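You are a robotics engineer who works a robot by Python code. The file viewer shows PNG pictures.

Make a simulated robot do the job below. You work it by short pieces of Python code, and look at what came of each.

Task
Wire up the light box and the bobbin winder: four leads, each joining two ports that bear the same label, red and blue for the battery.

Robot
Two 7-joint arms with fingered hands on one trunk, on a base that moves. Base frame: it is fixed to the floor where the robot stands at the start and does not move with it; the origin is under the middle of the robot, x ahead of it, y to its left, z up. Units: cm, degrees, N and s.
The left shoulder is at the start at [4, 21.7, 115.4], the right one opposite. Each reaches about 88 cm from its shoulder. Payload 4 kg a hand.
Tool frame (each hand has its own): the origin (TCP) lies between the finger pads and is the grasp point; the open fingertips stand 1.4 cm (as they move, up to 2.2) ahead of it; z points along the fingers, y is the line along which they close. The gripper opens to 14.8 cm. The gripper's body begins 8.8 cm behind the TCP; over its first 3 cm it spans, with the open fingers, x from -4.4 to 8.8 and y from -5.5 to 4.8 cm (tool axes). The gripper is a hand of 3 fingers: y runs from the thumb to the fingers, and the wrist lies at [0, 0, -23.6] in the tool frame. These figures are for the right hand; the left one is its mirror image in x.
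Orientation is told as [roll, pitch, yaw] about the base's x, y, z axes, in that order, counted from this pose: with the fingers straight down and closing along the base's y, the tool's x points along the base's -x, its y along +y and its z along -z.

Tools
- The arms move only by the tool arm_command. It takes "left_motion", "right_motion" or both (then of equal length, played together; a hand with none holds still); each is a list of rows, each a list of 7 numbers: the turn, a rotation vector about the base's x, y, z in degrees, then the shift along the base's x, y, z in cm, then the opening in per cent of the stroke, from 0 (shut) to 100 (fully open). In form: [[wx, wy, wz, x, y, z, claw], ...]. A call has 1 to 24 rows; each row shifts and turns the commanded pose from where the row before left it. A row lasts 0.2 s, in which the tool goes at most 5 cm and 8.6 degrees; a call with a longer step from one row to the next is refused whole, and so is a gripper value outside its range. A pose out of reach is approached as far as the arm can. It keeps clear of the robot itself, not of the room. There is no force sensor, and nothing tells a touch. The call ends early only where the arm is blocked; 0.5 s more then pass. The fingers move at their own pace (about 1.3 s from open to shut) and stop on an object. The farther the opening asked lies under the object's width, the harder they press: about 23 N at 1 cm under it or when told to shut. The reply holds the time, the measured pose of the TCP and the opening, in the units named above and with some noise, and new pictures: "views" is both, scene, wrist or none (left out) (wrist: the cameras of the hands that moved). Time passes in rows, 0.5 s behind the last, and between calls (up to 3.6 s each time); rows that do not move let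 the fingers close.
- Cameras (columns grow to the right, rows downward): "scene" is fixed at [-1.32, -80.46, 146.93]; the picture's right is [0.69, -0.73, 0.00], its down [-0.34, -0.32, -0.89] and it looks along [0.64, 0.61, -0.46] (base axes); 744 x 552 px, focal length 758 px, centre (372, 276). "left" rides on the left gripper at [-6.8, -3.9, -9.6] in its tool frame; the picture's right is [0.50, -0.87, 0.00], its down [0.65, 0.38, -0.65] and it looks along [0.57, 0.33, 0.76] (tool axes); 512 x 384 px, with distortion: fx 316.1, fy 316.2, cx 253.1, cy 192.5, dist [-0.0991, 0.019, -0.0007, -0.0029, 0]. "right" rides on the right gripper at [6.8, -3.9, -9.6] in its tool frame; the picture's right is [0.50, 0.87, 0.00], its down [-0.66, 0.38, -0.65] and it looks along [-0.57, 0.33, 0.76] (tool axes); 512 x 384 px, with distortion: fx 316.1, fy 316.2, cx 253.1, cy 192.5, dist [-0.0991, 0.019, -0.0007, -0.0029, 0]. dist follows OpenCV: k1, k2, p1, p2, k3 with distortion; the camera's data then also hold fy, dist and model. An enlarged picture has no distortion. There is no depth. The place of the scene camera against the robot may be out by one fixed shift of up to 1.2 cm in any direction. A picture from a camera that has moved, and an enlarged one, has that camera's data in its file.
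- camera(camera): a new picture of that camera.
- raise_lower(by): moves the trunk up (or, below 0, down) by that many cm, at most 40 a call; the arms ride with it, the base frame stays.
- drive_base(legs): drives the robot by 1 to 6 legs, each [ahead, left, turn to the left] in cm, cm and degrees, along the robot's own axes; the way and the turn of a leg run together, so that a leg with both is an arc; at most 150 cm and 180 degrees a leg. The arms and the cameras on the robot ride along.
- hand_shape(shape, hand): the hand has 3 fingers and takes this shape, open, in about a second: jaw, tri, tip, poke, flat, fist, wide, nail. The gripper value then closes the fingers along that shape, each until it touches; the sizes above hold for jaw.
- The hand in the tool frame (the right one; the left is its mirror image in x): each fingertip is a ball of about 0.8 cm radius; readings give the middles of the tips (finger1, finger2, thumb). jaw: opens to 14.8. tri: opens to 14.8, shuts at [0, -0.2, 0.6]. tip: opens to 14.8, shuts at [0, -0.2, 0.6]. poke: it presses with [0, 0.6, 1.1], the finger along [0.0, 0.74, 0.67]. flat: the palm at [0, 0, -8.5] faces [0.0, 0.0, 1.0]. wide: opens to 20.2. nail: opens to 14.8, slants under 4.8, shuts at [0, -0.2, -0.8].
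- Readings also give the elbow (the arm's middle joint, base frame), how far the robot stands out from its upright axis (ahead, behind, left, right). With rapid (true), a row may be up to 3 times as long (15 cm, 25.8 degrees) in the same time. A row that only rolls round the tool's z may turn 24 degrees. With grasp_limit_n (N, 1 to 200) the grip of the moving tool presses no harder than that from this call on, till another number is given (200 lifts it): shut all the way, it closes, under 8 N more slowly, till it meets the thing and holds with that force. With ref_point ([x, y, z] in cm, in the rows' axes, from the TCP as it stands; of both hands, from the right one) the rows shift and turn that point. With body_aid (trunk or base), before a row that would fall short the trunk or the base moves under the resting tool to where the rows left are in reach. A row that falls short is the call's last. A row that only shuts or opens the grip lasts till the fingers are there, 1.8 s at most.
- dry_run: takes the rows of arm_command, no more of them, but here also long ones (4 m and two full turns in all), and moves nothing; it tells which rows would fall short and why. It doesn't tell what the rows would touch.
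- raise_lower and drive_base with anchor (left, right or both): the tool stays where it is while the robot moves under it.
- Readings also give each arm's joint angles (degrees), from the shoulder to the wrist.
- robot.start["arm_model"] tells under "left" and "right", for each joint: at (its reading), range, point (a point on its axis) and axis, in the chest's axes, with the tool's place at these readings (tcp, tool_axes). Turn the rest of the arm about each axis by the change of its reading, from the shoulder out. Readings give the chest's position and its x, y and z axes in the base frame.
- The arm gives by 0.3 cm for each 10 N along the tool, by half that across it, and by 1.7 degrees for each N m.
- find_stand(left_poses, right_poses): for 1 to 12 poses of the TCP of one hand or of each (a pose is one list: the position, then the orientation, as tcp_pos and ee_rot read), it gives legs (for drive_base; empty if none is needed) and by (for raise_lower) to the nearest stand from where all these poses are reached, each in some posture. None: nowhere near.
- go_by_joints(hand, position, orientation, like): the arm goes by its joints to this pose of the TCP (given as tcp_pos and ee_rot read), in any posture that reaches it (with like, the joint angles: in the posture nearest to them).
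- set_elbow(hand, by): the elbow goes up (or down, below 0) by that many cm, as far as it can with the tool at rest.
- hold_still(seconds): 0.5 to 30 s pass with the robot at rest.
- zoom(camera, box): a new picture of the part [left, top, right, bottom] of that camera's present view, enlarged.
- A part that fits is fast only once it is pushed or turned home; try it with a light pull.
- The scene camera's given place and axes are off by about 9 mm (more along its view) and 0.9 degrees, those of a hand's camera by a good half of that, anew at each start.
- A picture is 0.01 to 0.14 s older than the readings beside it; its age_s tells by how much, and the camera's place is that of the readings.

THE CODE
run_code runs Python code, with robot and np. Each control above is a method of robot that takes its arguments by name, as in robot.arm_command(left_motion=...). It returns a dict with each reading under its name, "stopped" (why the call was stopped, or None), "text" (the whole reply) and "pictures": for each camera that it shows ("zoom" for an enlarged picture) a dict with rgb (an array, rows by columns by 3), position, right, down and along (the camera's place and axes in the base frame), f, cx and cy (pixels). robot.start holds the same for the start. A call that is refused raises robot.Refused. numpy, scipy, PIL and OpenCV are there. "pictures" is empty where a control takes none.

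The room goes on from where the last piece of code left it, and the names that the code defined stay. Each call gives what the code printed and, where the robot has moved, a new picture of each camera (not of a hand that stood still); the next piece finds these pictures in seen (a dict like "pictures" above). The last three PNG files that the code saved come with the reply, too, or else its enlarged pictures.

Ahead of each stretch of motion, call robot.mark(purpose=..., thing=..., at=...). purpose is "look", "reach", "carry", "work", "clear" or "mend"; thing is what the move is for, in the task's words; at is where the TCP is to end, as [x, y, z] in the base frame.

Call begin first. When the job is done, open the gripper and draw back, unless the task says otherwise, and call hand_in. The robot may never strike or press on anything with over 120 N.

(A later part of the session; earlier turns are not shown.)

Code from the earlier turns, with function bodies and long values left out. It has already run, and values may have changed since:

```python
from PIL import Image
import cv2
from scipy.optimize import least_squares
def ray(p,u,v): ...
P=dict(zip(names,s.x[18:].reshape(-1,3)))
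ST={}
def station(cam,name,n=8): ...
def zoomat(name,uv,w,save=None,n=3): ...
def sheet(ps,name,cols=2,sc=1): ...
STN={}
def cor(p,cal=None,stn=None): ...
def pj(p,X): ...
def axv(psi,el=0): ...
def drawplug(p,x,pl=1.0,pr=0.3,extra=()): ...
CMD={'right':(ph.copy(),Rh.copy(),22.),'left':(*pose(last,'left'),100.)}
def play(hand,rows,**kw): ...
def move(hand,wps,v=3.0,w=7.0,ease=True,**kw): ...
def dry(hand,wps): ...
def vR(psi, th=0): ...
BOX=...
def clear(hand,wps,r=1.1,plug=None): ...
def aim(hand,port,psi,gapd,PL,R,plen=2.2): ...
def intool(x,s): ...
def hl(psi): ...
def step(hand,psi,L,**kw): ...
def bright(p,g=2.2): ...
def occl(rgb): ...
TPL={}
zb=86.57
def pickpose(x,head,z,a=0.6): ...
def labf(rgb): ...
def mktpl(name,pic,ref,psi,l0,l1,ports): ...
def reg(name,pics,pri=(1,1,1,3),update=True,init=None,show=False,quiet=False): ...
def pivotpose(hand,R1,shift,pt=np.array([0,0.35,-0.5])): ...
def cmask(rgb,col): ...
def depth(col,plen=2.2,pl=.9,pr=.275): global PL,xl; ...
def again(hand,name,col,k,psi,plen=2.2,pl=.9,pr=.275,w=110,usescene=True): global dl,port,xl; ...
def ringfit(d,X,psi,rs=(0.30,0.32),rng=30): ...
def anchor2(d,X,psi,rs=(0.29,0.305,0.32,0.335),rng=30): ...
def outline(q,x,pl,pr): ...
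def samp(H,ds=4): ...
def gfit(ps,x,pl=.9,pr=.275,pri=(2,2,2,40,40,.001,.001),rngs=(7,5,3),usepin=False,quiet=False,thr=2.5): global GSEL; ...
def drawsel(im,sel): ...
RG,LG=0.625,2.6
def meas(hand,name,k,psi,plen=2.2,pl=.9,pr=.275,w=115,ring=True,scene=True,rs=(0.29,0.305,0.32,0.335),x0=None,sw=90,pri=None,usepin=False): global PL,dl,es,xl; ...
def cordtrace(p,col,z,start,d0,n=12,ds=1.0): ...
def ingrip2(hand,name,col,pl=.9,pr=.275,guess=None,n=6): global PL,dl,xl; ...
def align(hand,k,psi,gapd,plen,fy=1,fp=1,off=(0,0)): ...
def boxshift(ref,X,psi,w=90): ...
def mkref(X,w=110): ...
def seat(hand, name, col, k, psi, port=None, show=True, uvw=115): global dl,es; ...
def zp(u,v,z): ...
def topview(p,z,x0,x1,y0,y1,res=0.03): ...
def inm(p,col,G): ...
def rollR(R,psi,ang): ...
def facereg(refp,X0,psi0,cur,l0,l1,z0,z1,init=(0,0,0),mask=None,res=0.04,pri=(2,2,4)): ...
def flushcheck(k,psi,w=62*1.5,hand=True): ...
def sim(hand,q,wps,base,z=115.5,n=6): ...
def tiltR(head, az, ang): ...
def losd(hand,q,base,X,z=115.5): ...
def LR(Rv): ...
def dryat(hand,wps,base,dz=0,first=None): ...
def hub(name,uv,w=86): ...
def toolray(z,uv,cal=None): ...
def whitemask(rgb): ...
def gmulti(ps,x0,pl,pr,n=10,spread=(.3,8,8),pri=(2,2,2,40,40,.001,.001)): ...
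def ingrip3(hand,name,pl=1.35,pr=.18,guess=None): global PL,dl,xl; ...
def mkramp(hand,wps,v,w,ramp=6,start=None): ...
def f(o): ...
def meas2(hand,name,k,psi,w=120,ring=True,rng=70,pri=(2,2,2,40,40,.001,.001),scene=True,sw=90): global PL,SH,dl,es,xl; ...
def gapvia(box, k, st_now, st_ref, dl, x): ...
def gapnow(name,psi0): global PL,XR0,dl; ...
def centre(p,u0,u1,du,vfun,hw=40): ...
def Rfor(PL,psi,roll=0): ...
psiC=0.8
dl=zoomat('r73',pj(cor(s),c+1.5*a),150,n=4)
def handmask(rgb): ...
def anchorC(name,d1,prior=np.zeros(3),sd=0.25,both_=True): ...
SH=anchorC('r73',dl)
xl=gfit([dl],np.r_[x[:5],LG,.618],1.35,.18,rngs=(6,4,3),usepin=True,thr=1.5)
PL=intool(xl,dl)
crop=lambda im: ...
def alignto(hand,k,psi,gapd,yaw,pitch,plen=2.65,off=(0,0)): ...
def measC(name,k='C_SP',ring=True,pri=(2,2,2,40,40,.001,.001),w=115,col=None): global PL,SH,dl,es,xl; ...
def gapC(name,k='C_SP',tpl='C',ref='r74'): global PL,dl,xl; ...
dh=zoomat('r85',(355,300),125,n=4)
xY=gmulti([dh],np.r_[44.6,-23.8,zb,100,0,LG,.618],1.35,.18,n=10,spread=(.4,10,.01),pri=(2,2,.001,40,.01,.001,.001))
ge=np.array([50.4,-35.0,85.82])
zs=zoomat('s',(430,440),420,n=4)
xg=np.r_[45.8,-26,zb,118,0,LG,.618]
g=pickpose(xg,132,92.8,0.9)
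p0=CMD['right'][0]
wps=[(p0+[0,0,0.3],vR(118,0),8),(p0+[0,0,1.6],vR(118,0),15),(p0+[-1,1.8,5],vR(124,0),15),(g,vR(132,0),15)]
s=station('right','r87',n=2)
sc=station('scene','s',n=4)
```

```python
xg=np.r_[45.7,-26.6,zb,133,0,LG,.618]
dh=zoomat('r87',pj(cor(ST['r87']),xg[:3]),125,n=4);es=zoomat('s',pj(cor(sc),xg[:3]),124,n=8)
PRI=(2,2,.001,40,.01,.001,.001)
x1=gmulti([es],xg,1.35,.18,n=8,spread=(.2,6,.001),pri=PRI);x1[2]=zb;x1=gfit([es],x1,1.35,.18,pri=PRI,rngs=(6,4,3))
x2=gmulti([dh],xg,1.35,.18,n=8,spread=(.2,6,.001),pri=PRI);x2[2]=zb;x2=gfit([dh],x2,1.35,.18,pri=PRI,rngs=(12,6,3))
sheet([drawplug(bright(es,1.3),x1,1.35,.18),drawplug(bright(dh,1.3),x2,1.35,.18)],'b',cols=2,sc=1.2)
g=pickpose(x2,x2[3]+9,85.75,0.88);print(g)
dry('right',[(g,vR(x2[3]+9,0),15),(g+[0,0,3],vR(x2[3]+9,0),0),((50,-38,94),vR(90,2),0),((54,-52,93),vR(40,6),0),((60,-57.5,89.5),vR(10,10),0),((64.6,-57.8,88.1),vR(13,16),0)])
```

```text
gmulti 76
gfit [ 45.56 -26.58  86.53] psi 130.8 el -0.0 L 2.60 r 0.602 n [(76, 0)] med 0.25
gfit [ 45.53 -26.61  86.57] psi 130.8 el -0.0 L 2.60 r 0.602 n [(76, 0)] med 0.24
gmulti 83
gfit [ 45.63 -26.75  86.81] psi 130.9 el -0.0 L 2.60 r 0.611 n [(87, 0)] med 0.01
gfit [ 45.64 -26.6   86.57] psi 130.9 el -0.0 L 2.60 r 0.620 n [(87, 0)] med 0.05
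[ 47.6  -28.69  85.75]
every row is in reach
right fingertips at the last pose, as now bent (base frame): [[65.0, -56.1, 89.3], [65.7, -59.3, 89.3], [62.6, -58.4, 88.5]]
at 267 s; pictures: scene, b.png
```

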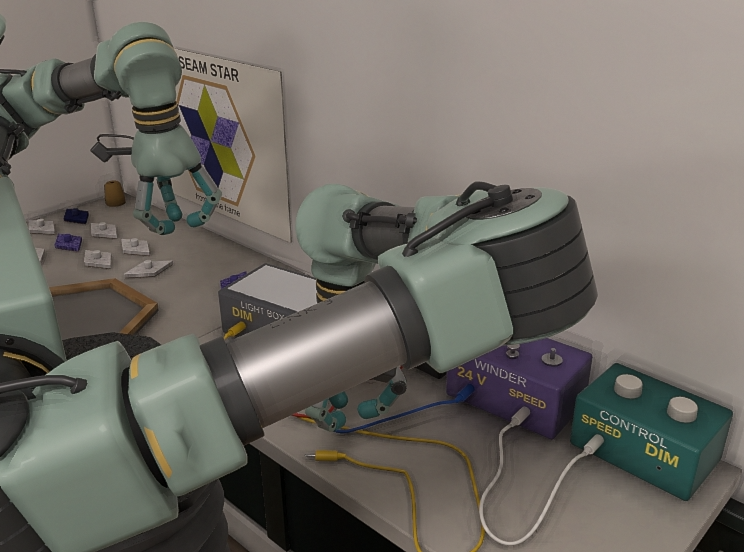

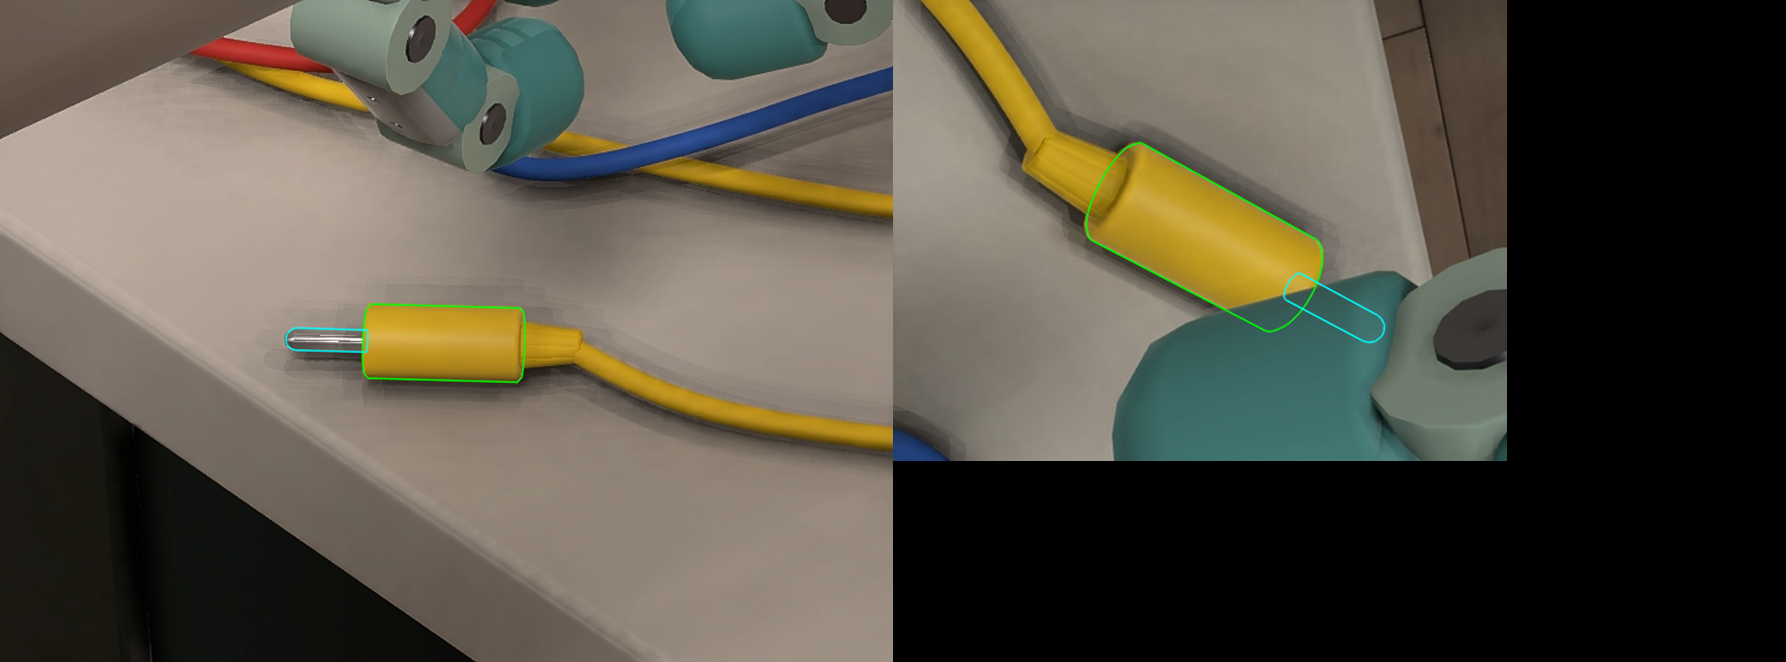

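```python
xY=x2.copy();xY[:2]=[45.6,-26.6];hd=141
g=pickpose(xY,hd,85.75,0.88)+[-0.04,0.05,0]
robot.mark(purpose='reach',thing='yellow DIM lead, free plug',at=[float(v) for v in g])
r=move('right',[(g+[0,0,2.5],vR(hd,0),15),(g,vR(hd,0),15)],v=1.6,w=6)
s=station('right','r88',n=2)
dh=zoomat('r88',(270,215),170,n=3)
x3=gmulti([dh],xY,1.35,.18,n=5,spread=(.15,4,.001),pri=PRI);intool(x3,s)
sheet([bright(s,1.3)['rgb'],drawplug(bright(dh,1.3),x3,1.35,.18)],'b',cols=2,sc=1.3)
```

```text
t 268.3 stopped None [47.57, -28.72, 86.03] [0.1, 0.2, 51.2] w 2.24 [[1.71, 1.08, -0.87], [-1.61, 0.91, -0.8], [-0.01, -1.95, -0.84]] q [95.8, 12.3, -107.3, 111.9, 114.7, -86.8, -34.8] el [39.98, -54.67, 118.15] chest [10.51, -16.84, 115.06]
  meas-cmd [ 0.05 -0.09  0.28] [-0.09  0.2   0.2 ]
r88 pos [ 46.31 -36.65  95.61] sd [0. 0. 0.] rot sd [0. 0. 0.]
gmulti 84
gfit [ 45.59 -26.87  86.68] psi 130.7 el 0.0 L 2.60 r 0.600 n [(93, 0)] med 0.03
tool: centre [-0.4   2.76 -0.69] axis [-0.18  0.98  0.  ] tail [ 0.02  0.46 -0.69] pin tip [-0.79  4.92 -0.69]
at 268 s; pictures: scene, right, b.png
```

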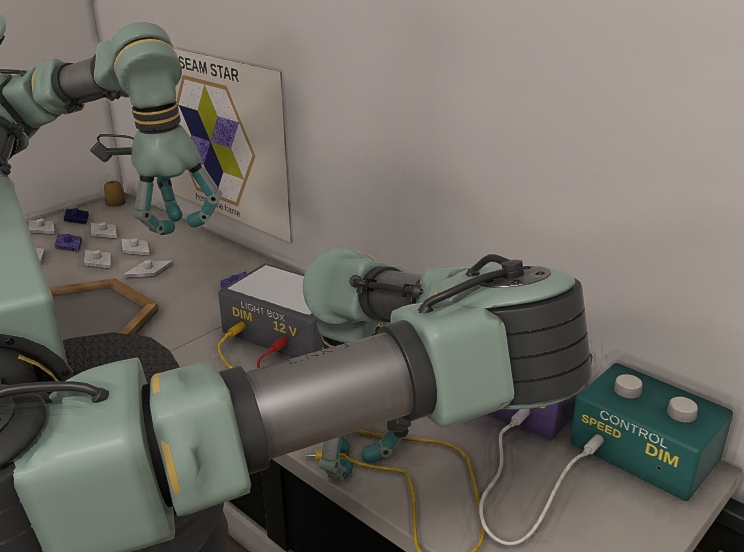

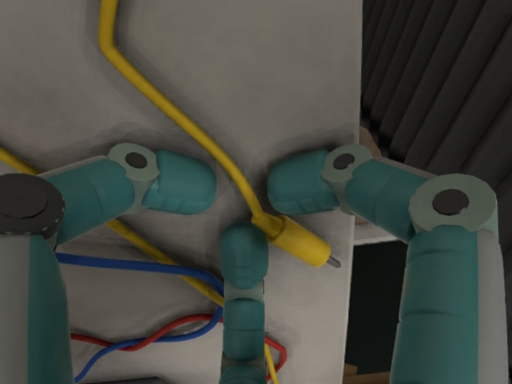

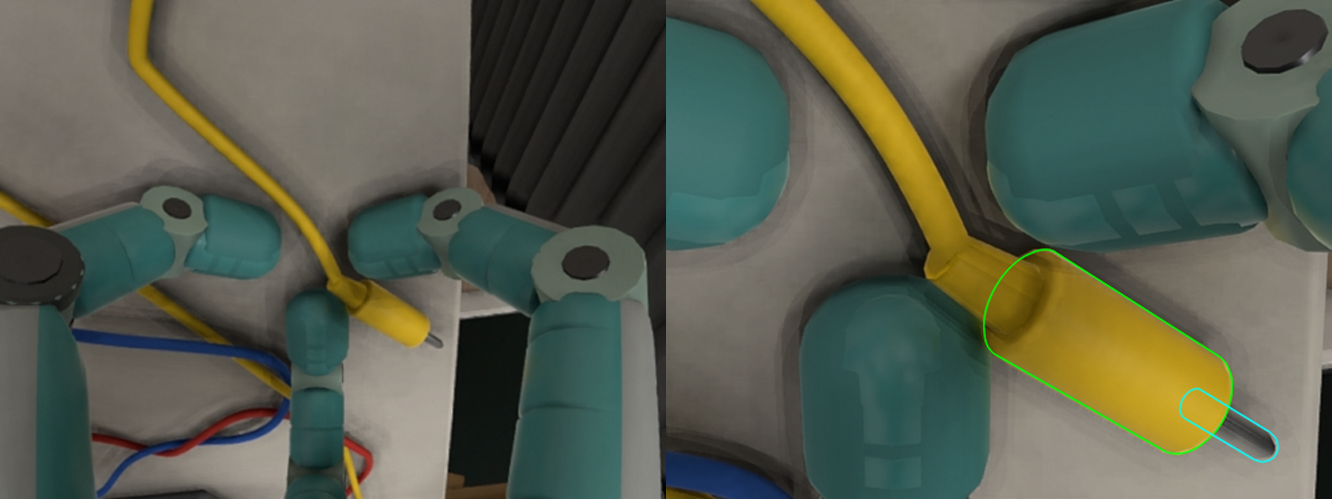

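```python
r=play('right',[[0,0,0,0,0,0,0]]*4,grasp_limit_n=5)
robot.mark(purpose='carry',thing='yellow DIM lead to the control box',at=[64.0,-57.7,88.3])
r=play('right',[[0,0,0,0,0,.5,0],[0,0,0,0,0,.7,0],[0,0,0,0.1,-0.1,.8,0],[0,0,0,0.2,-0.2,.8,0]])
im=ingrip3('right','r89')
sheet([im,bright(ST['r89'],1.3)['rgb']],'a',cols=2,sc=1.3)
```

```text
t 269.9 stopped None [47.55, -28.73, 86.07] [0.1, 0.2, 51.2] w 0.01 [[0.85, 0.58, -0.68], [-1.02, 0.45, -0.68], [0.07, -0.68, -0.81]] q [95.9, 12.3, -107.3, 111.9, 114.7, -86.8, -34.8] el [40.25, -54.49, 118.15] chest [10.48, -16.83, 115.06]
  meas-cmd [ 0.03 -0.1   0.32] [-0.09  0.2   0.2 ]
t 271.3 stopped None [47.9, -29.2, 88.7] [0.1, 0.2, 51.0] w 0.01 [[0.85, 0.58, -0.68], [-1.0, 0.29, -0.82], [-0.06, -0.66, -0.74]] q [99.1, 12.9, -106.0, 112.0, 118.9, -87.8, -35.8] el [39.83, -55.03, 119.9] chest [10.51, -16.83, 115.06]
  meas-cmd [ 0.08 -0.27  0.15] [-0.09  0.2  -0.  ]
r89 pos [ 46.68 -36.77  98.49] sd [0. 0. 0.] rot sd [0. 0. 0.]
gmulti 95
gfit [ 46.17 -26.58  89.12] psi 125.6 el -6.1 L 2.60 r 0.618 n [(106, 0)] med 0.21
tool: centre [-0.82  2.87 -0.23] axis [-0.26  0.96  0.11] tail [-0.2   0.63 -0.48] pin tip [-1.4   4.98  0.  ]
virtual [-0.82  2.87 -0.23] yaw in grip 15.4 sag 6.1
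at 271 s; pictures: scene, right, a.png
```

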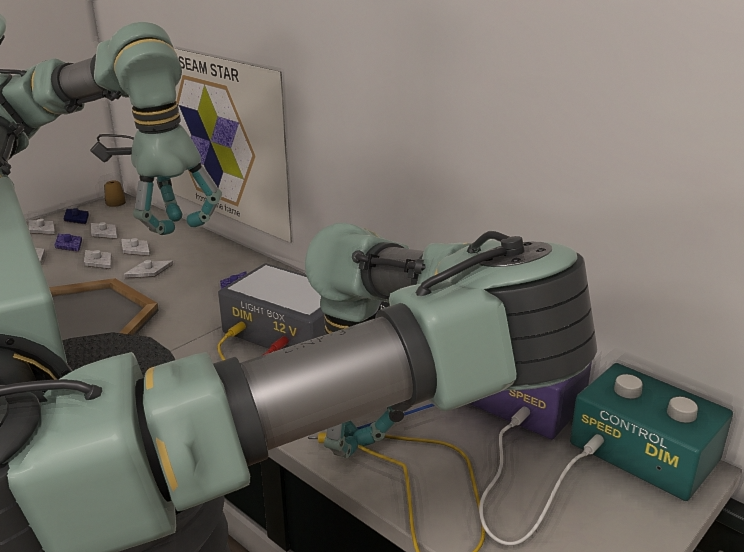

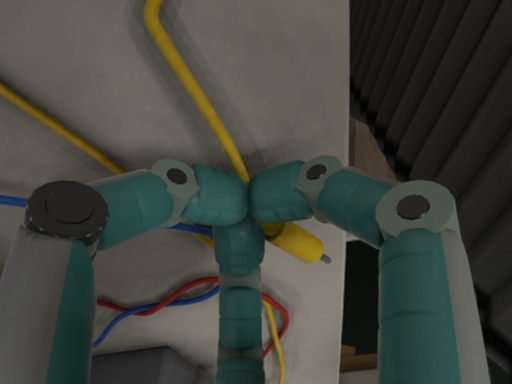

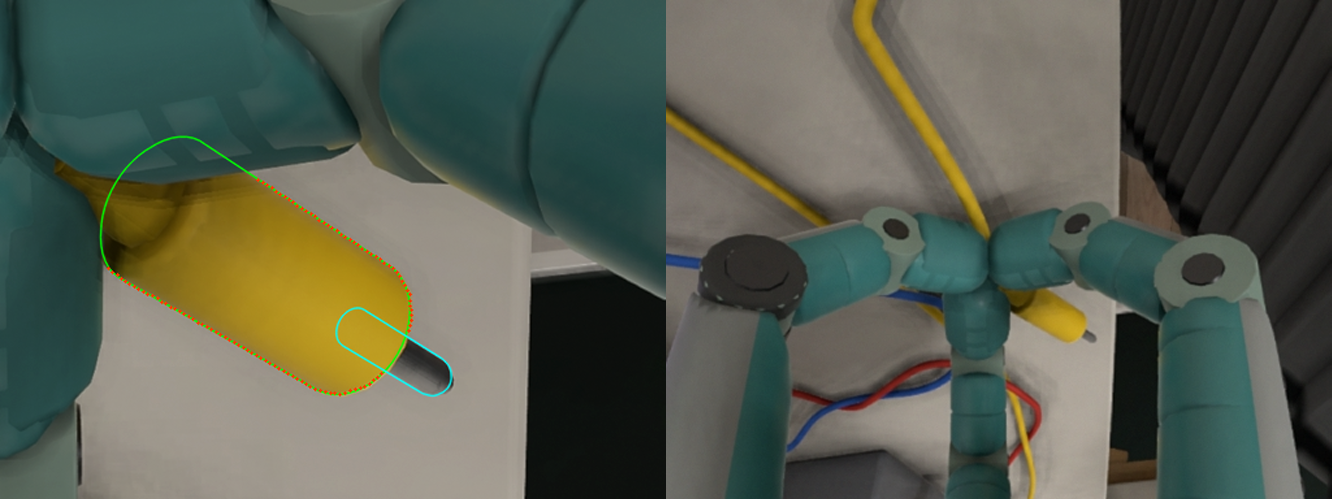

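```python
BOX['C']=(np.array([67.67,-50.10]),0.8,-11.3,3.8,9.7,93.6)
Rin=vR(psiC+14,8);pin_=aim('right',P['C_DIM'],psiC,2.0,PL,Rin,2.65);print(pin_)
wps=[((50,-30.5,91.3),vR(128,0),0),((54,-34.5,92.8),vR(98,1),0),((57,-42.5,93.4),vR(60,3),0),((58,-51,92.6),vR(30,6),0),(pin_+[-1.6,0.8,1.6],vR(18,8),0),(pin_,Rin,0)]
clear('right',wps,plug=PL);dry('right',wps)
rows=mkramp('right',wps,v=2.0,w=6,ramp=4);print(len(rows))
```

```text
[ 60.19 -57.38  88.24]
{'C': (2.46, 25, 1.0)}
every row is in reach
right fingertips at the last pose, as now bent (base frame): [[60.6, -56.6, 89.2], [60.7, -58.4, 89.3], [59.5, -57.7, 89.0]]
26
at 271 s; pictures: scene
```

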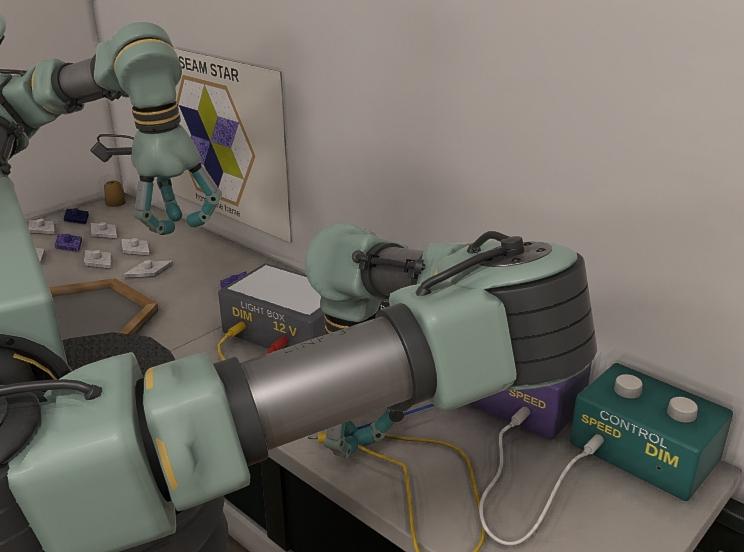

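```python
rows=mkramp('right',wps,v=2.1,w=6.8,ramp=4);print(len(rows))
robot.mark(purpose='carry',thing='yellow DIM lead to the control box',at=[float(v) for v in pin_])
r=play('right',rows)
im=ingrip3('right','r90',guess=PL)
sheet([im,bright(ST['r90'],1.3)['rgb']],'a',cols=2,sc=1.3)
```

```text
24
t 276.6 stopped None [60.29, -57.54, 88.51] [7.8, 0.0, -75.1] w 0.01 [[0.9, 0.58, -0.67], [-0.88, 0.25, -0.92], [-0.06, -0.66, -0.74]] q [104.9, 33.1, -123.8, 80.2, 126.1, -70.3, 27.0] el [31.68, -65.46, 121.71] chest [10.46, -16.91, 115.14]
  meas-cmd [ 0.1  -0.16  0.27] [-0.05  0.19  0.1 ]
r90 pos [ 53.56 -52.36  97.49] sd [0. 0. 0.] rot sd [0. 0. 0.]
gmulti 58
gfit [ 63.19 -57.52  89.1 ] psi 5.2 el 5.1 L 2.60 r 0.618 n [(62, 0)] med 0.11
tool: centre [-0.66  2.85 -0.21] axis [-0.17  0.98  0.05] tail [-0.27  0.56 -0.32] pin tip [-1.03  5.02 -0.11]
virtual [-0.66  2.85 -0.21] yaw in grip 9.6 sag 2.6
at 277 s; pictures: scene, right, a.png
```

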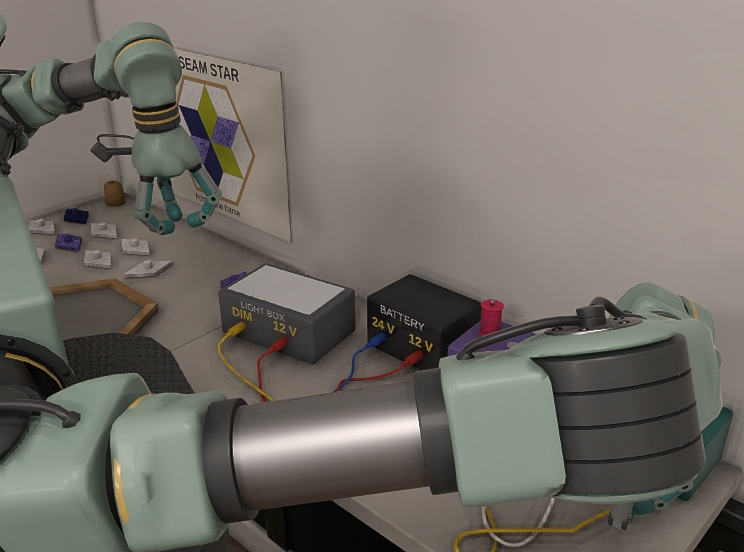

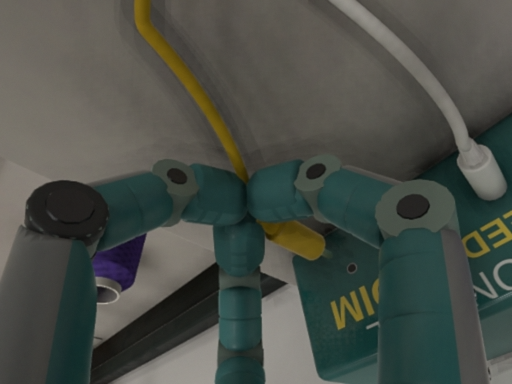

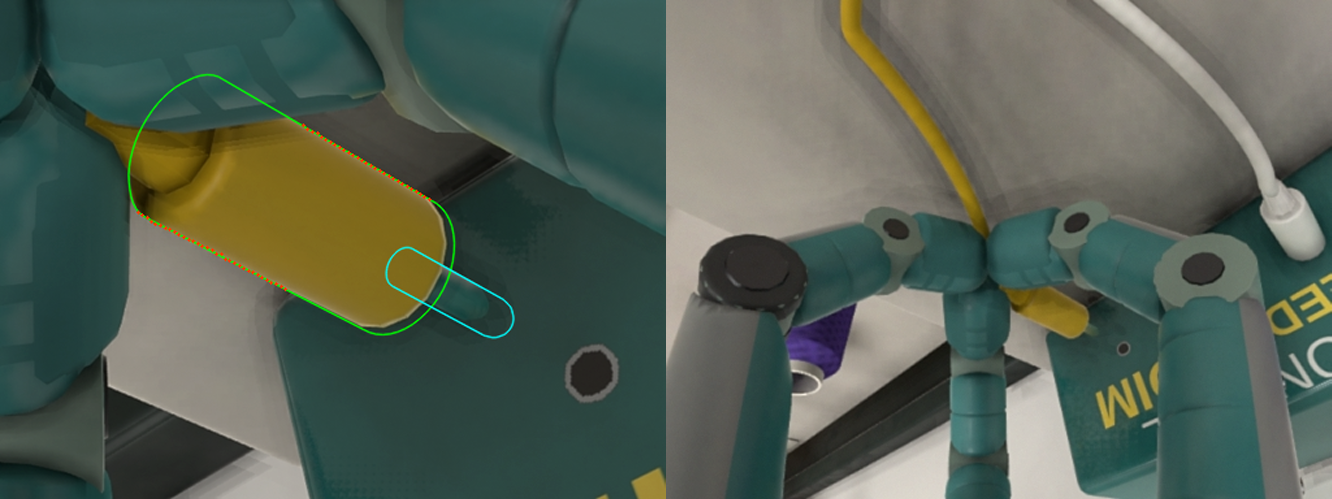

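```python
NOMASK=True
def anchorD(name,d1,prior=np.zeros(3),sd=0.25):
    STN.pop(name,None);obs=[]
    b=ringfit(d1,P['C_DIM']-prior,psiC,rs=(.265,),rng=45);obs.append((d1,b[2],P['C_DIM']));print('DIM',b)
    global zw,xw
    Xw=P['C_SP']-1.3*axv(psiC);uv=pj(cor(ST[name]),Xw-prior)
    if 20<uv[0]<495 and USEW:
        zw=zoomat(name,uv,100,n=4);xw=gmulti([zw],np.r_[Xw-prior,psiC,0,LG,.618],.01,.005,n=5,spread=(.15,.01,.01),pri=(2,2,2,1,1,.001,.001))
        if len(GSEL[0][0])>50: obs.append((zw,pj(cor(zw),xw[:3]),Xw));print('white says',Xw-xw[:3])
    def f(o):
        r=[(o-prior)/sd]
        for p_,uv,X in obs:
            oo,d=ray(cor(p_),*uv);v=X-(oo+o);r.append((v-d*(v@d))/(0.005 if X is P['C_DIM'] else 0.05))
        return np.concatenate(r)
    s_=least_squares(f,prior);print('offset',s_.x,s_.fun.round(1));STN[name]=np.r_[s_.x,0,0,0];return s_.x
USEW=True
print(SH)
e=measC('r91',k='C_DIM',w=135)
Image.fromarray(drawplug(bright(zw,1.2),np.r_[xw[:3]+SH,xw[3:]],.01,.005,[P['C_SP']])).save('b.png')
```

```text
[-0.19  0.03 -0.04]
r91 pos [ 53.56 -52.36  97.49] sd [0. 0. 0.] rot sd [0. 0. 0.]
DIM (np.float32(29.784258), 0.265, array([384.08, 266.31]))
gmulti 136
gfit [ 66.63 -50.17  88.98] psi 1.2 el 0.6 L 2.60 r 0.618 n [(163, 0)] med 0.24
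white says [-0.26  0.05 -0.03]
offset [-0.14  0.08 -0.02] [ 0.5  0.5  0.2  0.1  0.1  0.1 -0.8 -0.3 -1.3]
gmulti 96
gfit [ 63.   -57.44  89.08] psi 2.7 el 1.6 L 2.60 r 0.618 n [(105, 0)] med 0.28
gfit [ 63.02 -57.45  89.06] psi 2.8 el 1.6 L 2.60 r 0.618 n [(105, 16)] med 0.26
tip rel port: ahead -2.09 left 0.16 up 0.19 | yaw 2.0 pitch 1.6
tool: centre [-0.67  2.81 -0.19] axis [-0.21  0.97  0.1 ] tail [-0.18  0.55 -0.44] pin tip [-1.12  4.95  0.04]
tcp-cmd [-0.01 -0.14  0.25]
at 277 s; pictures: a.png, b.png
```

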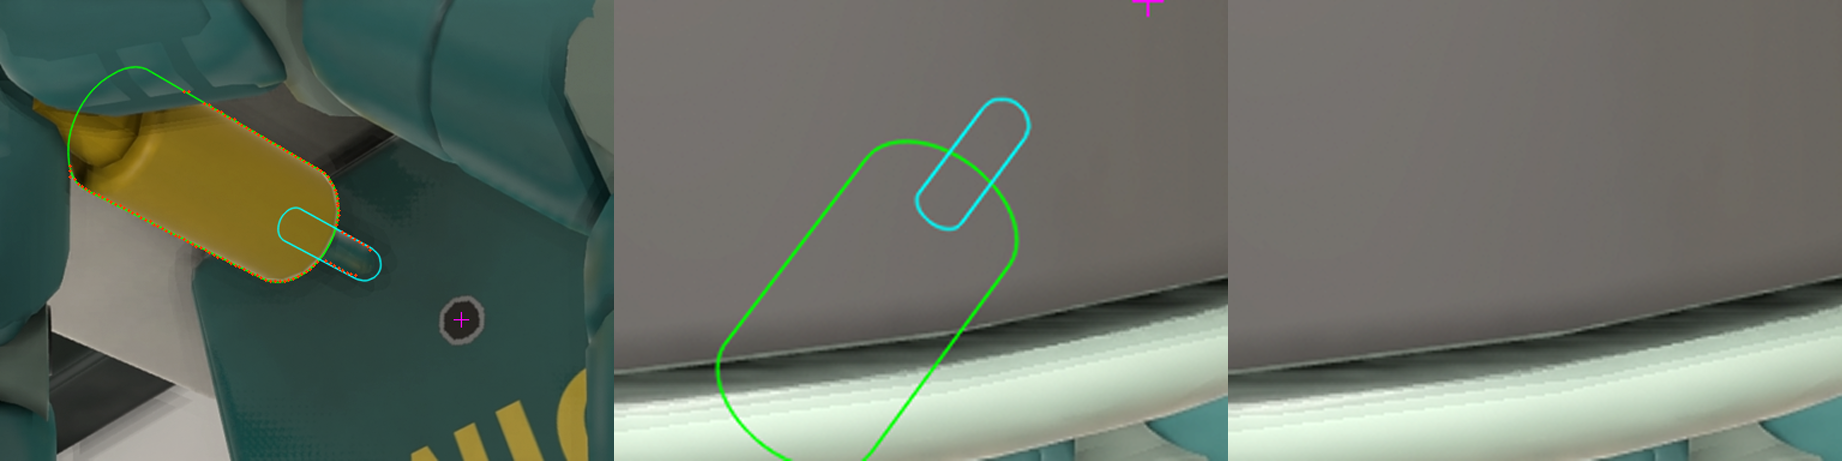

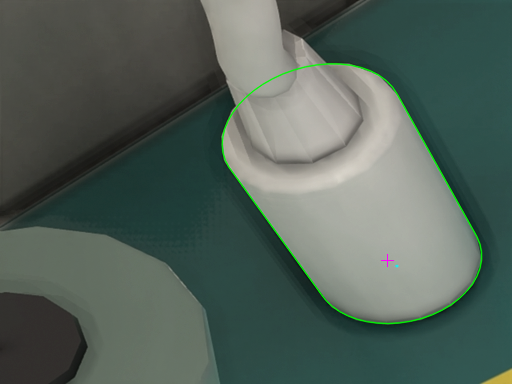

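```python
wp=alignto('right','C_DIM',psiC,0.35,0,0.5);print(wp[0]);clear('right',[wp])
robot.mark(purpose='carry',thing='yellow DIM lead, pin to the DIM port of the control box',at=[float(v) for v in wp[0]])
r=move('right',[wp],v=0.6,w=2)
e=measC('r92',k='C_DIM',w=115)
Image.fromarray(drawsel(drawplug(bright(dl,1.4),xl,1.35,.18,[P['C_DIM']]),GSEL[0])).resize((1024,768),Image.BICUBIC).save('a.png')
```

```text
[ 61.91 -57.31  88.16]
{'C': (1.71, 10, 1.0)}
t 277.9 stopped None [62.03, -57.47, 88.38] [7.0, 0.1, -77.4] w 0.01 [[0.9, 0.58, -0.67], [-0.88, 0.25, -0.92], [-0.06, -0.66, -0.74]] q [103.5, 30.0, -123.2, 74.2, 128.9, -72.4, 26.9] el [33.24, -64.01, 121.24] chest [10.47, -16.9, 115.14]
  meas-cmd [ 0.12 -0.16  0.22] [-0.15 -0.11 -0.16]
r92 pos [ 55.63 -52.01  97.52] sd [0. 0. 0.] rot sd [0. 0. 0.]
DIM (np.float32(29.004366), 0.265, array([354.3 , 242.22]))
gmulti 152
gfit [ 66.51 -50.14  89.14] psi 1.3 el 0.2 L 2.60 r 0.609 n [(187, 0)] med 0.22
white says [-0.14  0.02 -0.19]
offset [-0.17  0.03 -0.08] [-0.4 -0.5 -0.6  0.1  0.   0.1 -0.8 -0.4 -1.1]
gmulti 105
gfit [ 64.71 -57.49  88.95] psi 0.3 el -0.0 L 2.60 r 0.618 n [(123, 0)] med 0.26
gfit [ 64.72 -57.5   88.94] psi 0.4 el 0.0 L 2.60 r 0.618 n [(123, 24)] med 0.23
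tip rel port: ahead -0.39 left -0.03 up -0.01 | yaw -0.4 pitch 0.0
tool: centre [-0.64  2.8  -0.22] axis [-0.21  0.97  0.12] tail [-0.14  0.54 -0.5 ] pin tip [-1.11  4.94  0.04]
tcp-cmd [-0.02 -0.17  0.22]
at 278 s; pictures: scene, right, a.png
```

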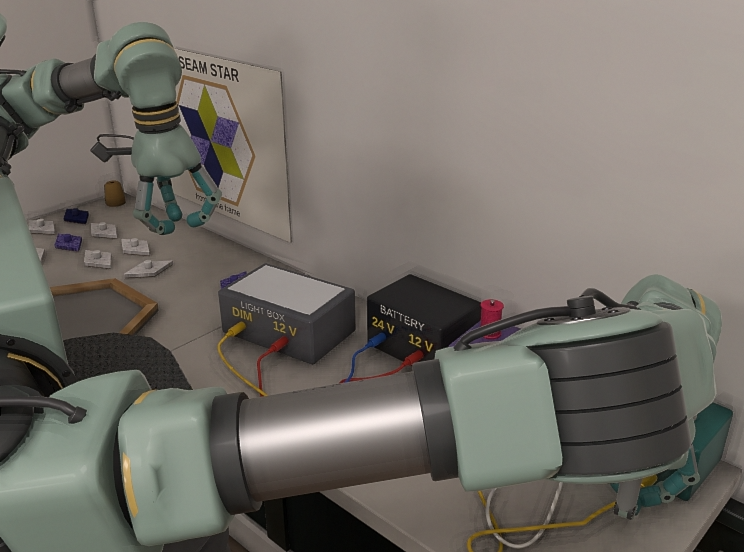

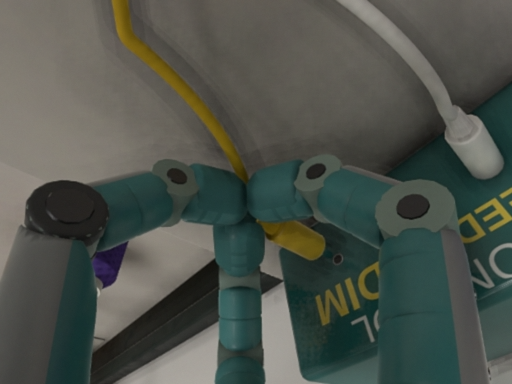

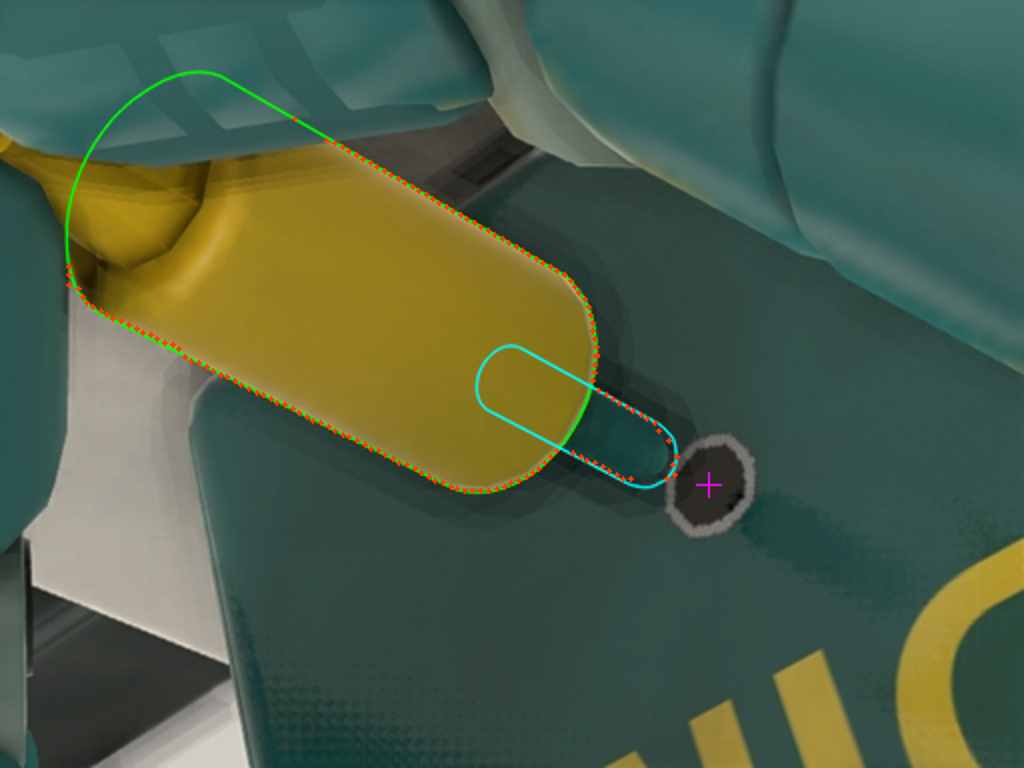

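```python
TPL['C_old']=TPL['C']
mktpl('C',ST['r92'],'C_DIM',psiC,-2.6,0.35,['C_DIM'])
Image.fromarray(cv2.resize(TPL['C']['rgb'],None,fx=5,fy=5)).save('b.png')
robot.mark(purpose='work',thing='yellow DIM lead, push into the DIM port of the control box',at=[float(v) for v in CMD['right'][0]+1.25*axv(psiC)])
r=step('right',psiC,[(.25,0.02,0),(.25,0,0),(.25,0,0),(.25,0,0),(.25,0,0)])
e=measC('r93',k='C_DIM',ring=False,w=115)
Image.fromarray(drawsel(drawplug(bright(dl,1.4),xl,1.35,.18,[P['C_DIM']]),GSEL[0])).resize((1024,768),Image.BICUBIC).save('a.png')
```

```text
t 279.3 stopped None [63.19, -57.45, 88.48] [7.0, 0.1, -77.3] w 0.01 [[0.9, 0.53, -0.66], [-0.88, 0.25, -0.92], [-0.06, -0.66, -0.74]] q [103.2, 27.8, -123.9, 70.2, 131.2, -72.6, 24.5] el [33.89, -63.19, 120.91] chest [10.44, -16.9, 115.1]
  meas-cmd [ 0.03 -0.17  0.32] [-0.15 -0.11 -0.06]
r93 pos [ 56.72 -52.    97.52] sd [0. 0. 0.] rot sd [0. 0. 0.]
gmulti 114
gfit [ 65.72 -57.45  88.94] psi 0.3 el -0.7 L 2.60 r 0.618 n [(121, 0)] med 0.16
gfit [ 65.72 -57.45  88.94] psi 0.8 el -0.1 L 2.60 r 0.618 n [(121, 0)] med 0.22
tip rel port: ahead 0.61 left 0.03 up -0.02 | yaw 0.0 pitch -0.1
tool: centre [-0.58  2.72 -0.23] axis [-0.21  0.97  0.12] tail [-0.1   0.46 -0.51] pin tip [-1.04  4.85  0.03]
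tcp-cmd [-0.18 -0.19  0.21]
at 279 s; pictures: scene, right, b.png, a.png
```

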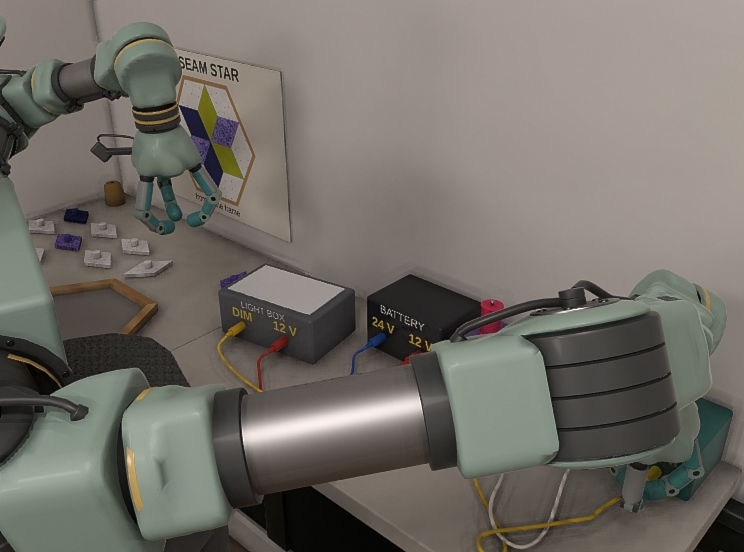

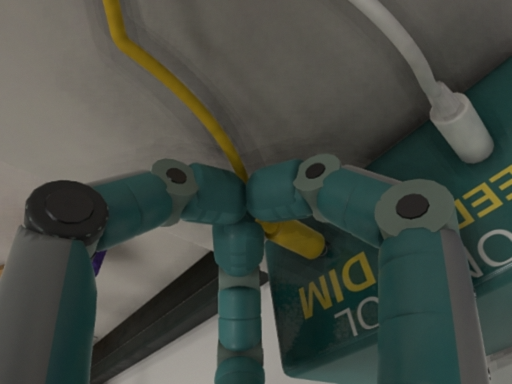

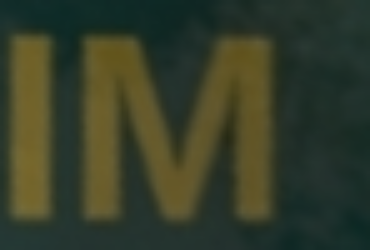

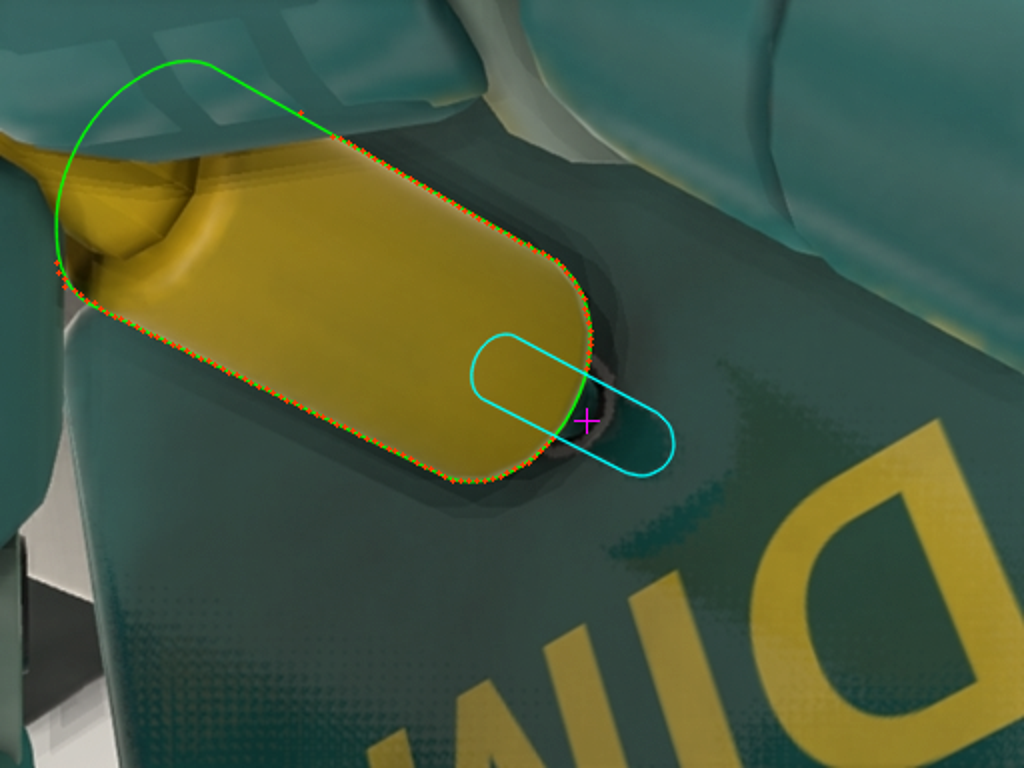

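```python
xb_,ob_=reg('C',[ST['r93']],update=False,pri=(.15,.15,.15,0.5))
R1=vR(psiC+12,15)
wp=pivotpose('right',R1,1.5*axv(psiC)+[0,0,-0.05],pt=np.array([0.0,0.45,-0.52]))
print(wp[0]);clear('right',[wp])
robot.mark(purpose='work',thing='yellow DIM lead, press home in the DIM port of the control box',at=[float(v) for v in wp[0]])
r=move('right',[wp],v=0.22,w=1.5,ease=False)
gapC('r94',k='C_DIM')
```

```text
reg C [ 67.65 -57.45  88.89   0.54] moved [-0.11 -0.   -0.06 -0.26] rms 0.031 seen 1.00
[ 64.75 -57.24  88.07]
{'C': (-0.48, 10, 1.0)}
t 281.2 stopped None [64.5, -57.58, 88.24] [14.6, -0.3, -77.1] w 0.01 [[0.82, 0.41, -0.74], [-0.85, 0.1, -0.91], [-0.01, -0.82, -0.58]] q [102.4, 31.1, -122.4, 74.4, 123.2, -63.2, 24.2] el [32.72, -64.44, 120.59] chest [10.33, -16.98, 114.96]
  meas-cmd [-0.25 -0.34  0.17] [-0.38  0.32  0.1 ]
r94 pos [ 56.85 -52.2   96.56] sd [0. 0. 0.] rot sd [0. 0. 0.]
reg C [ 67.9  -57.46  88.84   0.54] moved [ 0.14 -0.01 -0.11 -0.26] rms 0.039 seen 1.00
gmulti 100
gfit [ 66.55 -57.37  88.94] psi -1.4 el -2.2 L 2.60 r 0.618 n [(113, 0)] med 0.26
tool: centre [-0.43  2.35 -0.13] axis [-0.25  0.93  0.28] tail [ 0.14  0.19 -0.79] pin tip [-0.98  4.39  0.5 ]
tip rel port: ahead -0.05 left 0.06 up 0.05 | yaw -2.2 pitch -2.2
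shoulder gap -0.04 off-axis [ 0.01 -0.01]
at 281 s; pictures: scene, right, a.png
```

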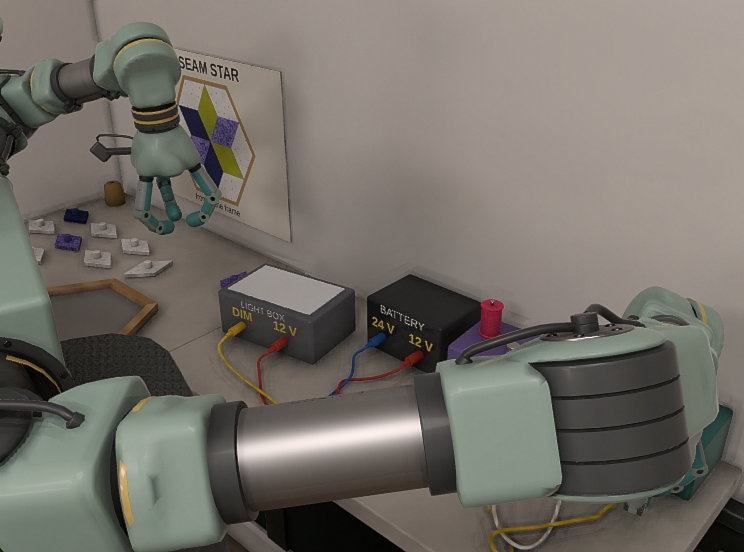

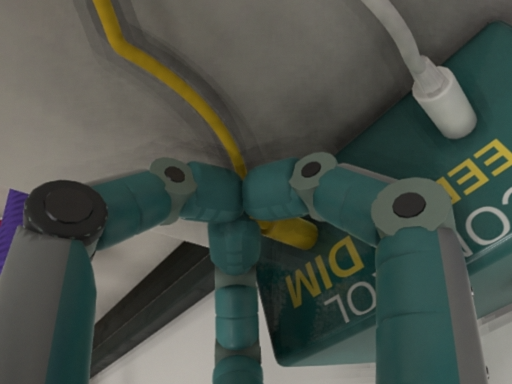

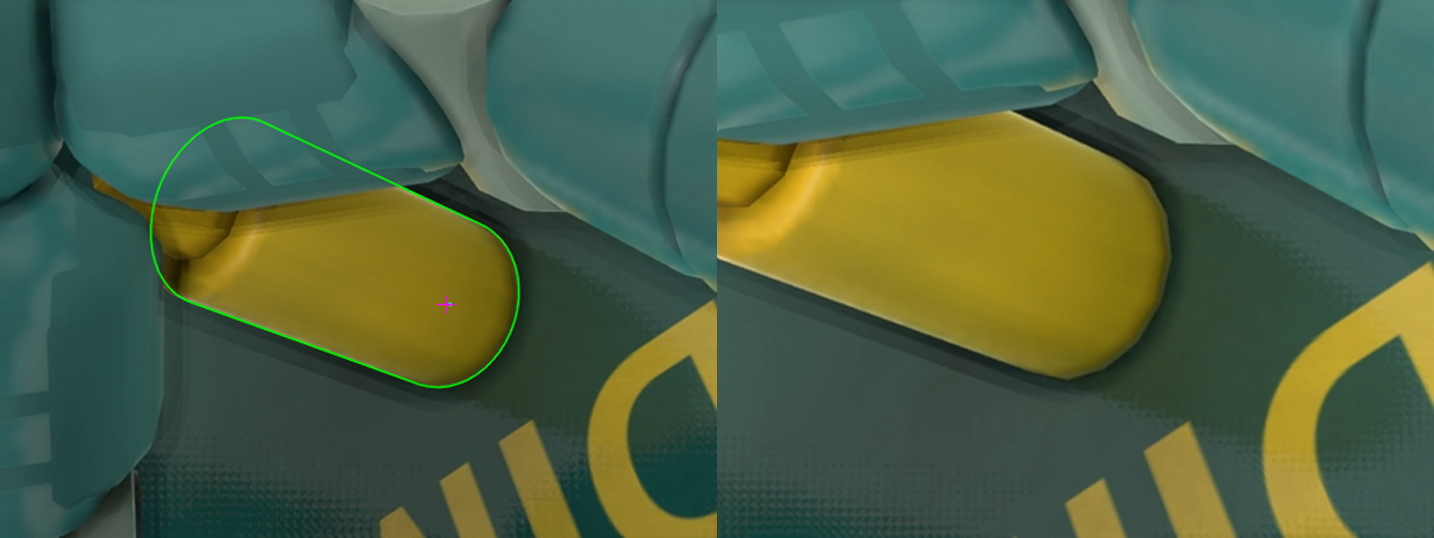

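```python
robot.mark(purpose='work',thing='yellow DIM lead, light pull to check',at=[float(v) for v in CMD['right'][0]-0.85*axv(psiC)])
r=step('right',psiC,[(-.3,0,0),(-.3,0,0),(-.25,0,0)])
gapC('r95',k='C_DIM')
```

```text
t 282.6 stopped None [64.16, -57.43, 88.27] [14.9, -0.2, -77.2] w 0.01 [[0.76, 0.52, -0.64], [-0.96, 0.17, -0.92], [-0.01, -0.66, -0.74]] q [103.0, 32.1, -122.7, 76.6, 121.9, -62.4, 25.3] el [31.97, -64.87, 120.76] chest [10.5, -16.92, 114.96]
  meas-cmd [ 0.26 -0.18  0.2 ] [-0.22  0.05 -0.  ]
r95 pos [ 56.43 -52.3   96.58] sd [0. 0. 0.] rot sd [0. 0. 0.]
reg C [ 67.89 -57.58  88.86   0.52] moved [ 0.13 -0.13 -0.09 -0.28] rms 0.036 seen 1.00
gmulti 100
gfit [ 66.47 -57.48  88.95] psi 0.3 el 0.1 L 2.60 r 0.618 n [(110, 0)] med 0.24
tool: centre [-0.54  2.63 -0.01] axis [-0.22  0.94  0.25] tail [-0.03  0.43 -0.6 ] pin tip [-1.02  4.7   0.54]
tip rel port: ahead -0.11 left 0.11 up 0.09 | yaw -0.5 pitch 0.1
shoulder gap -0.06 off-axis [ 0.02 -0.01]
at 283 s; pictures: scene, right, a.png
```

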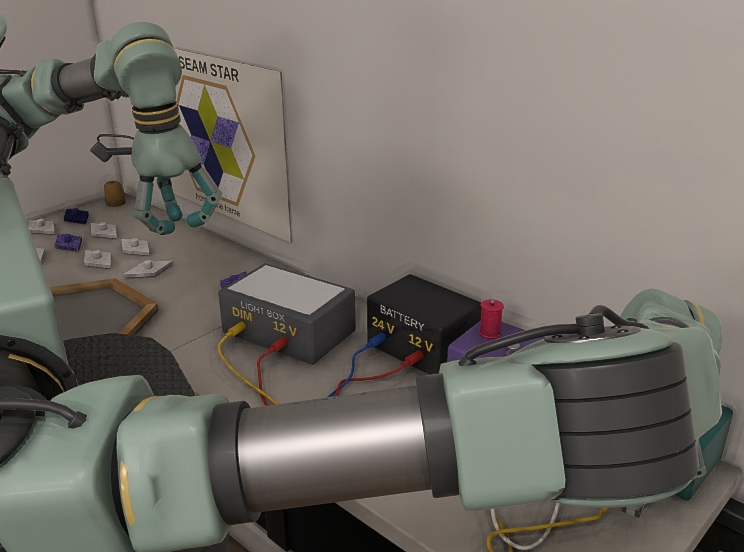

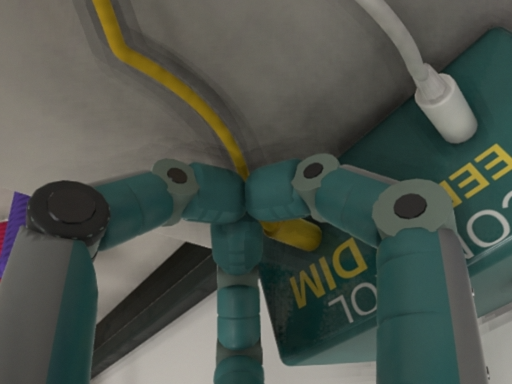

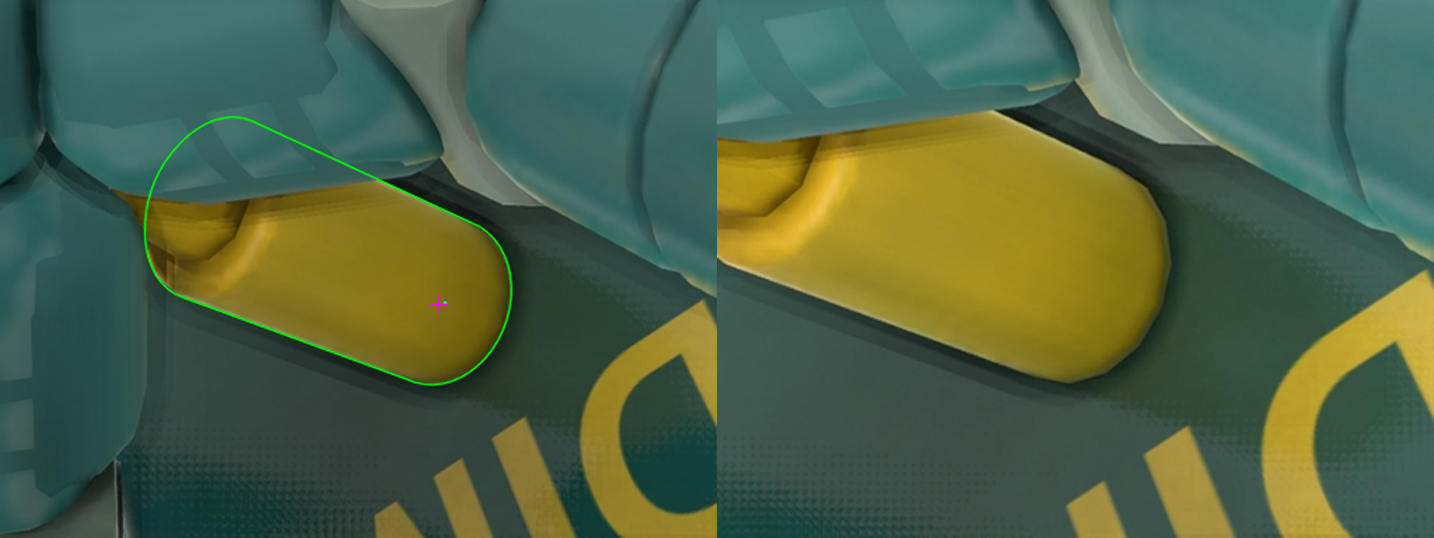

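```python
h,l,u=hl(psiC)
rows=[[0,0,0,*map(float,0.12*h),9],[0,0,0,*map(float,-0.2*h+0.4*u),14],[0,0,0,*map(float,-0.4*h-0.15*l+1.0*u),17],[0,0,0,*map(float,-0.9*h-0.2*l+1.5*u),19]]
robot.mark(purpose='clear',thing='yellow DIM lead',at=[float(v) for v in CMD['right'][0]+np.sum([x[3:6] for x in rows],0)])
r=play('right',rows)
```

```text
t 284.0 stopped None [62.71, -57.75, 91.26] [14.9, -0.2, -77.2] w 2.77 [[1.91, 1.12, -0.76], [-1.86, 1.11, -0.75], [-0.04, -2.16, -0.74]] q [106.9, 34.6, -122.7, 81.0, 122.9, -65.1, 27.5] el [30.63, -65.72, 122.6] chest [10.49, -16.91, 114.95]
  meas-cmd [ 0.19 -0.13  0.29] [-0.22  0.05 -0.  ]
at 284 s; pictures: scene, right
```

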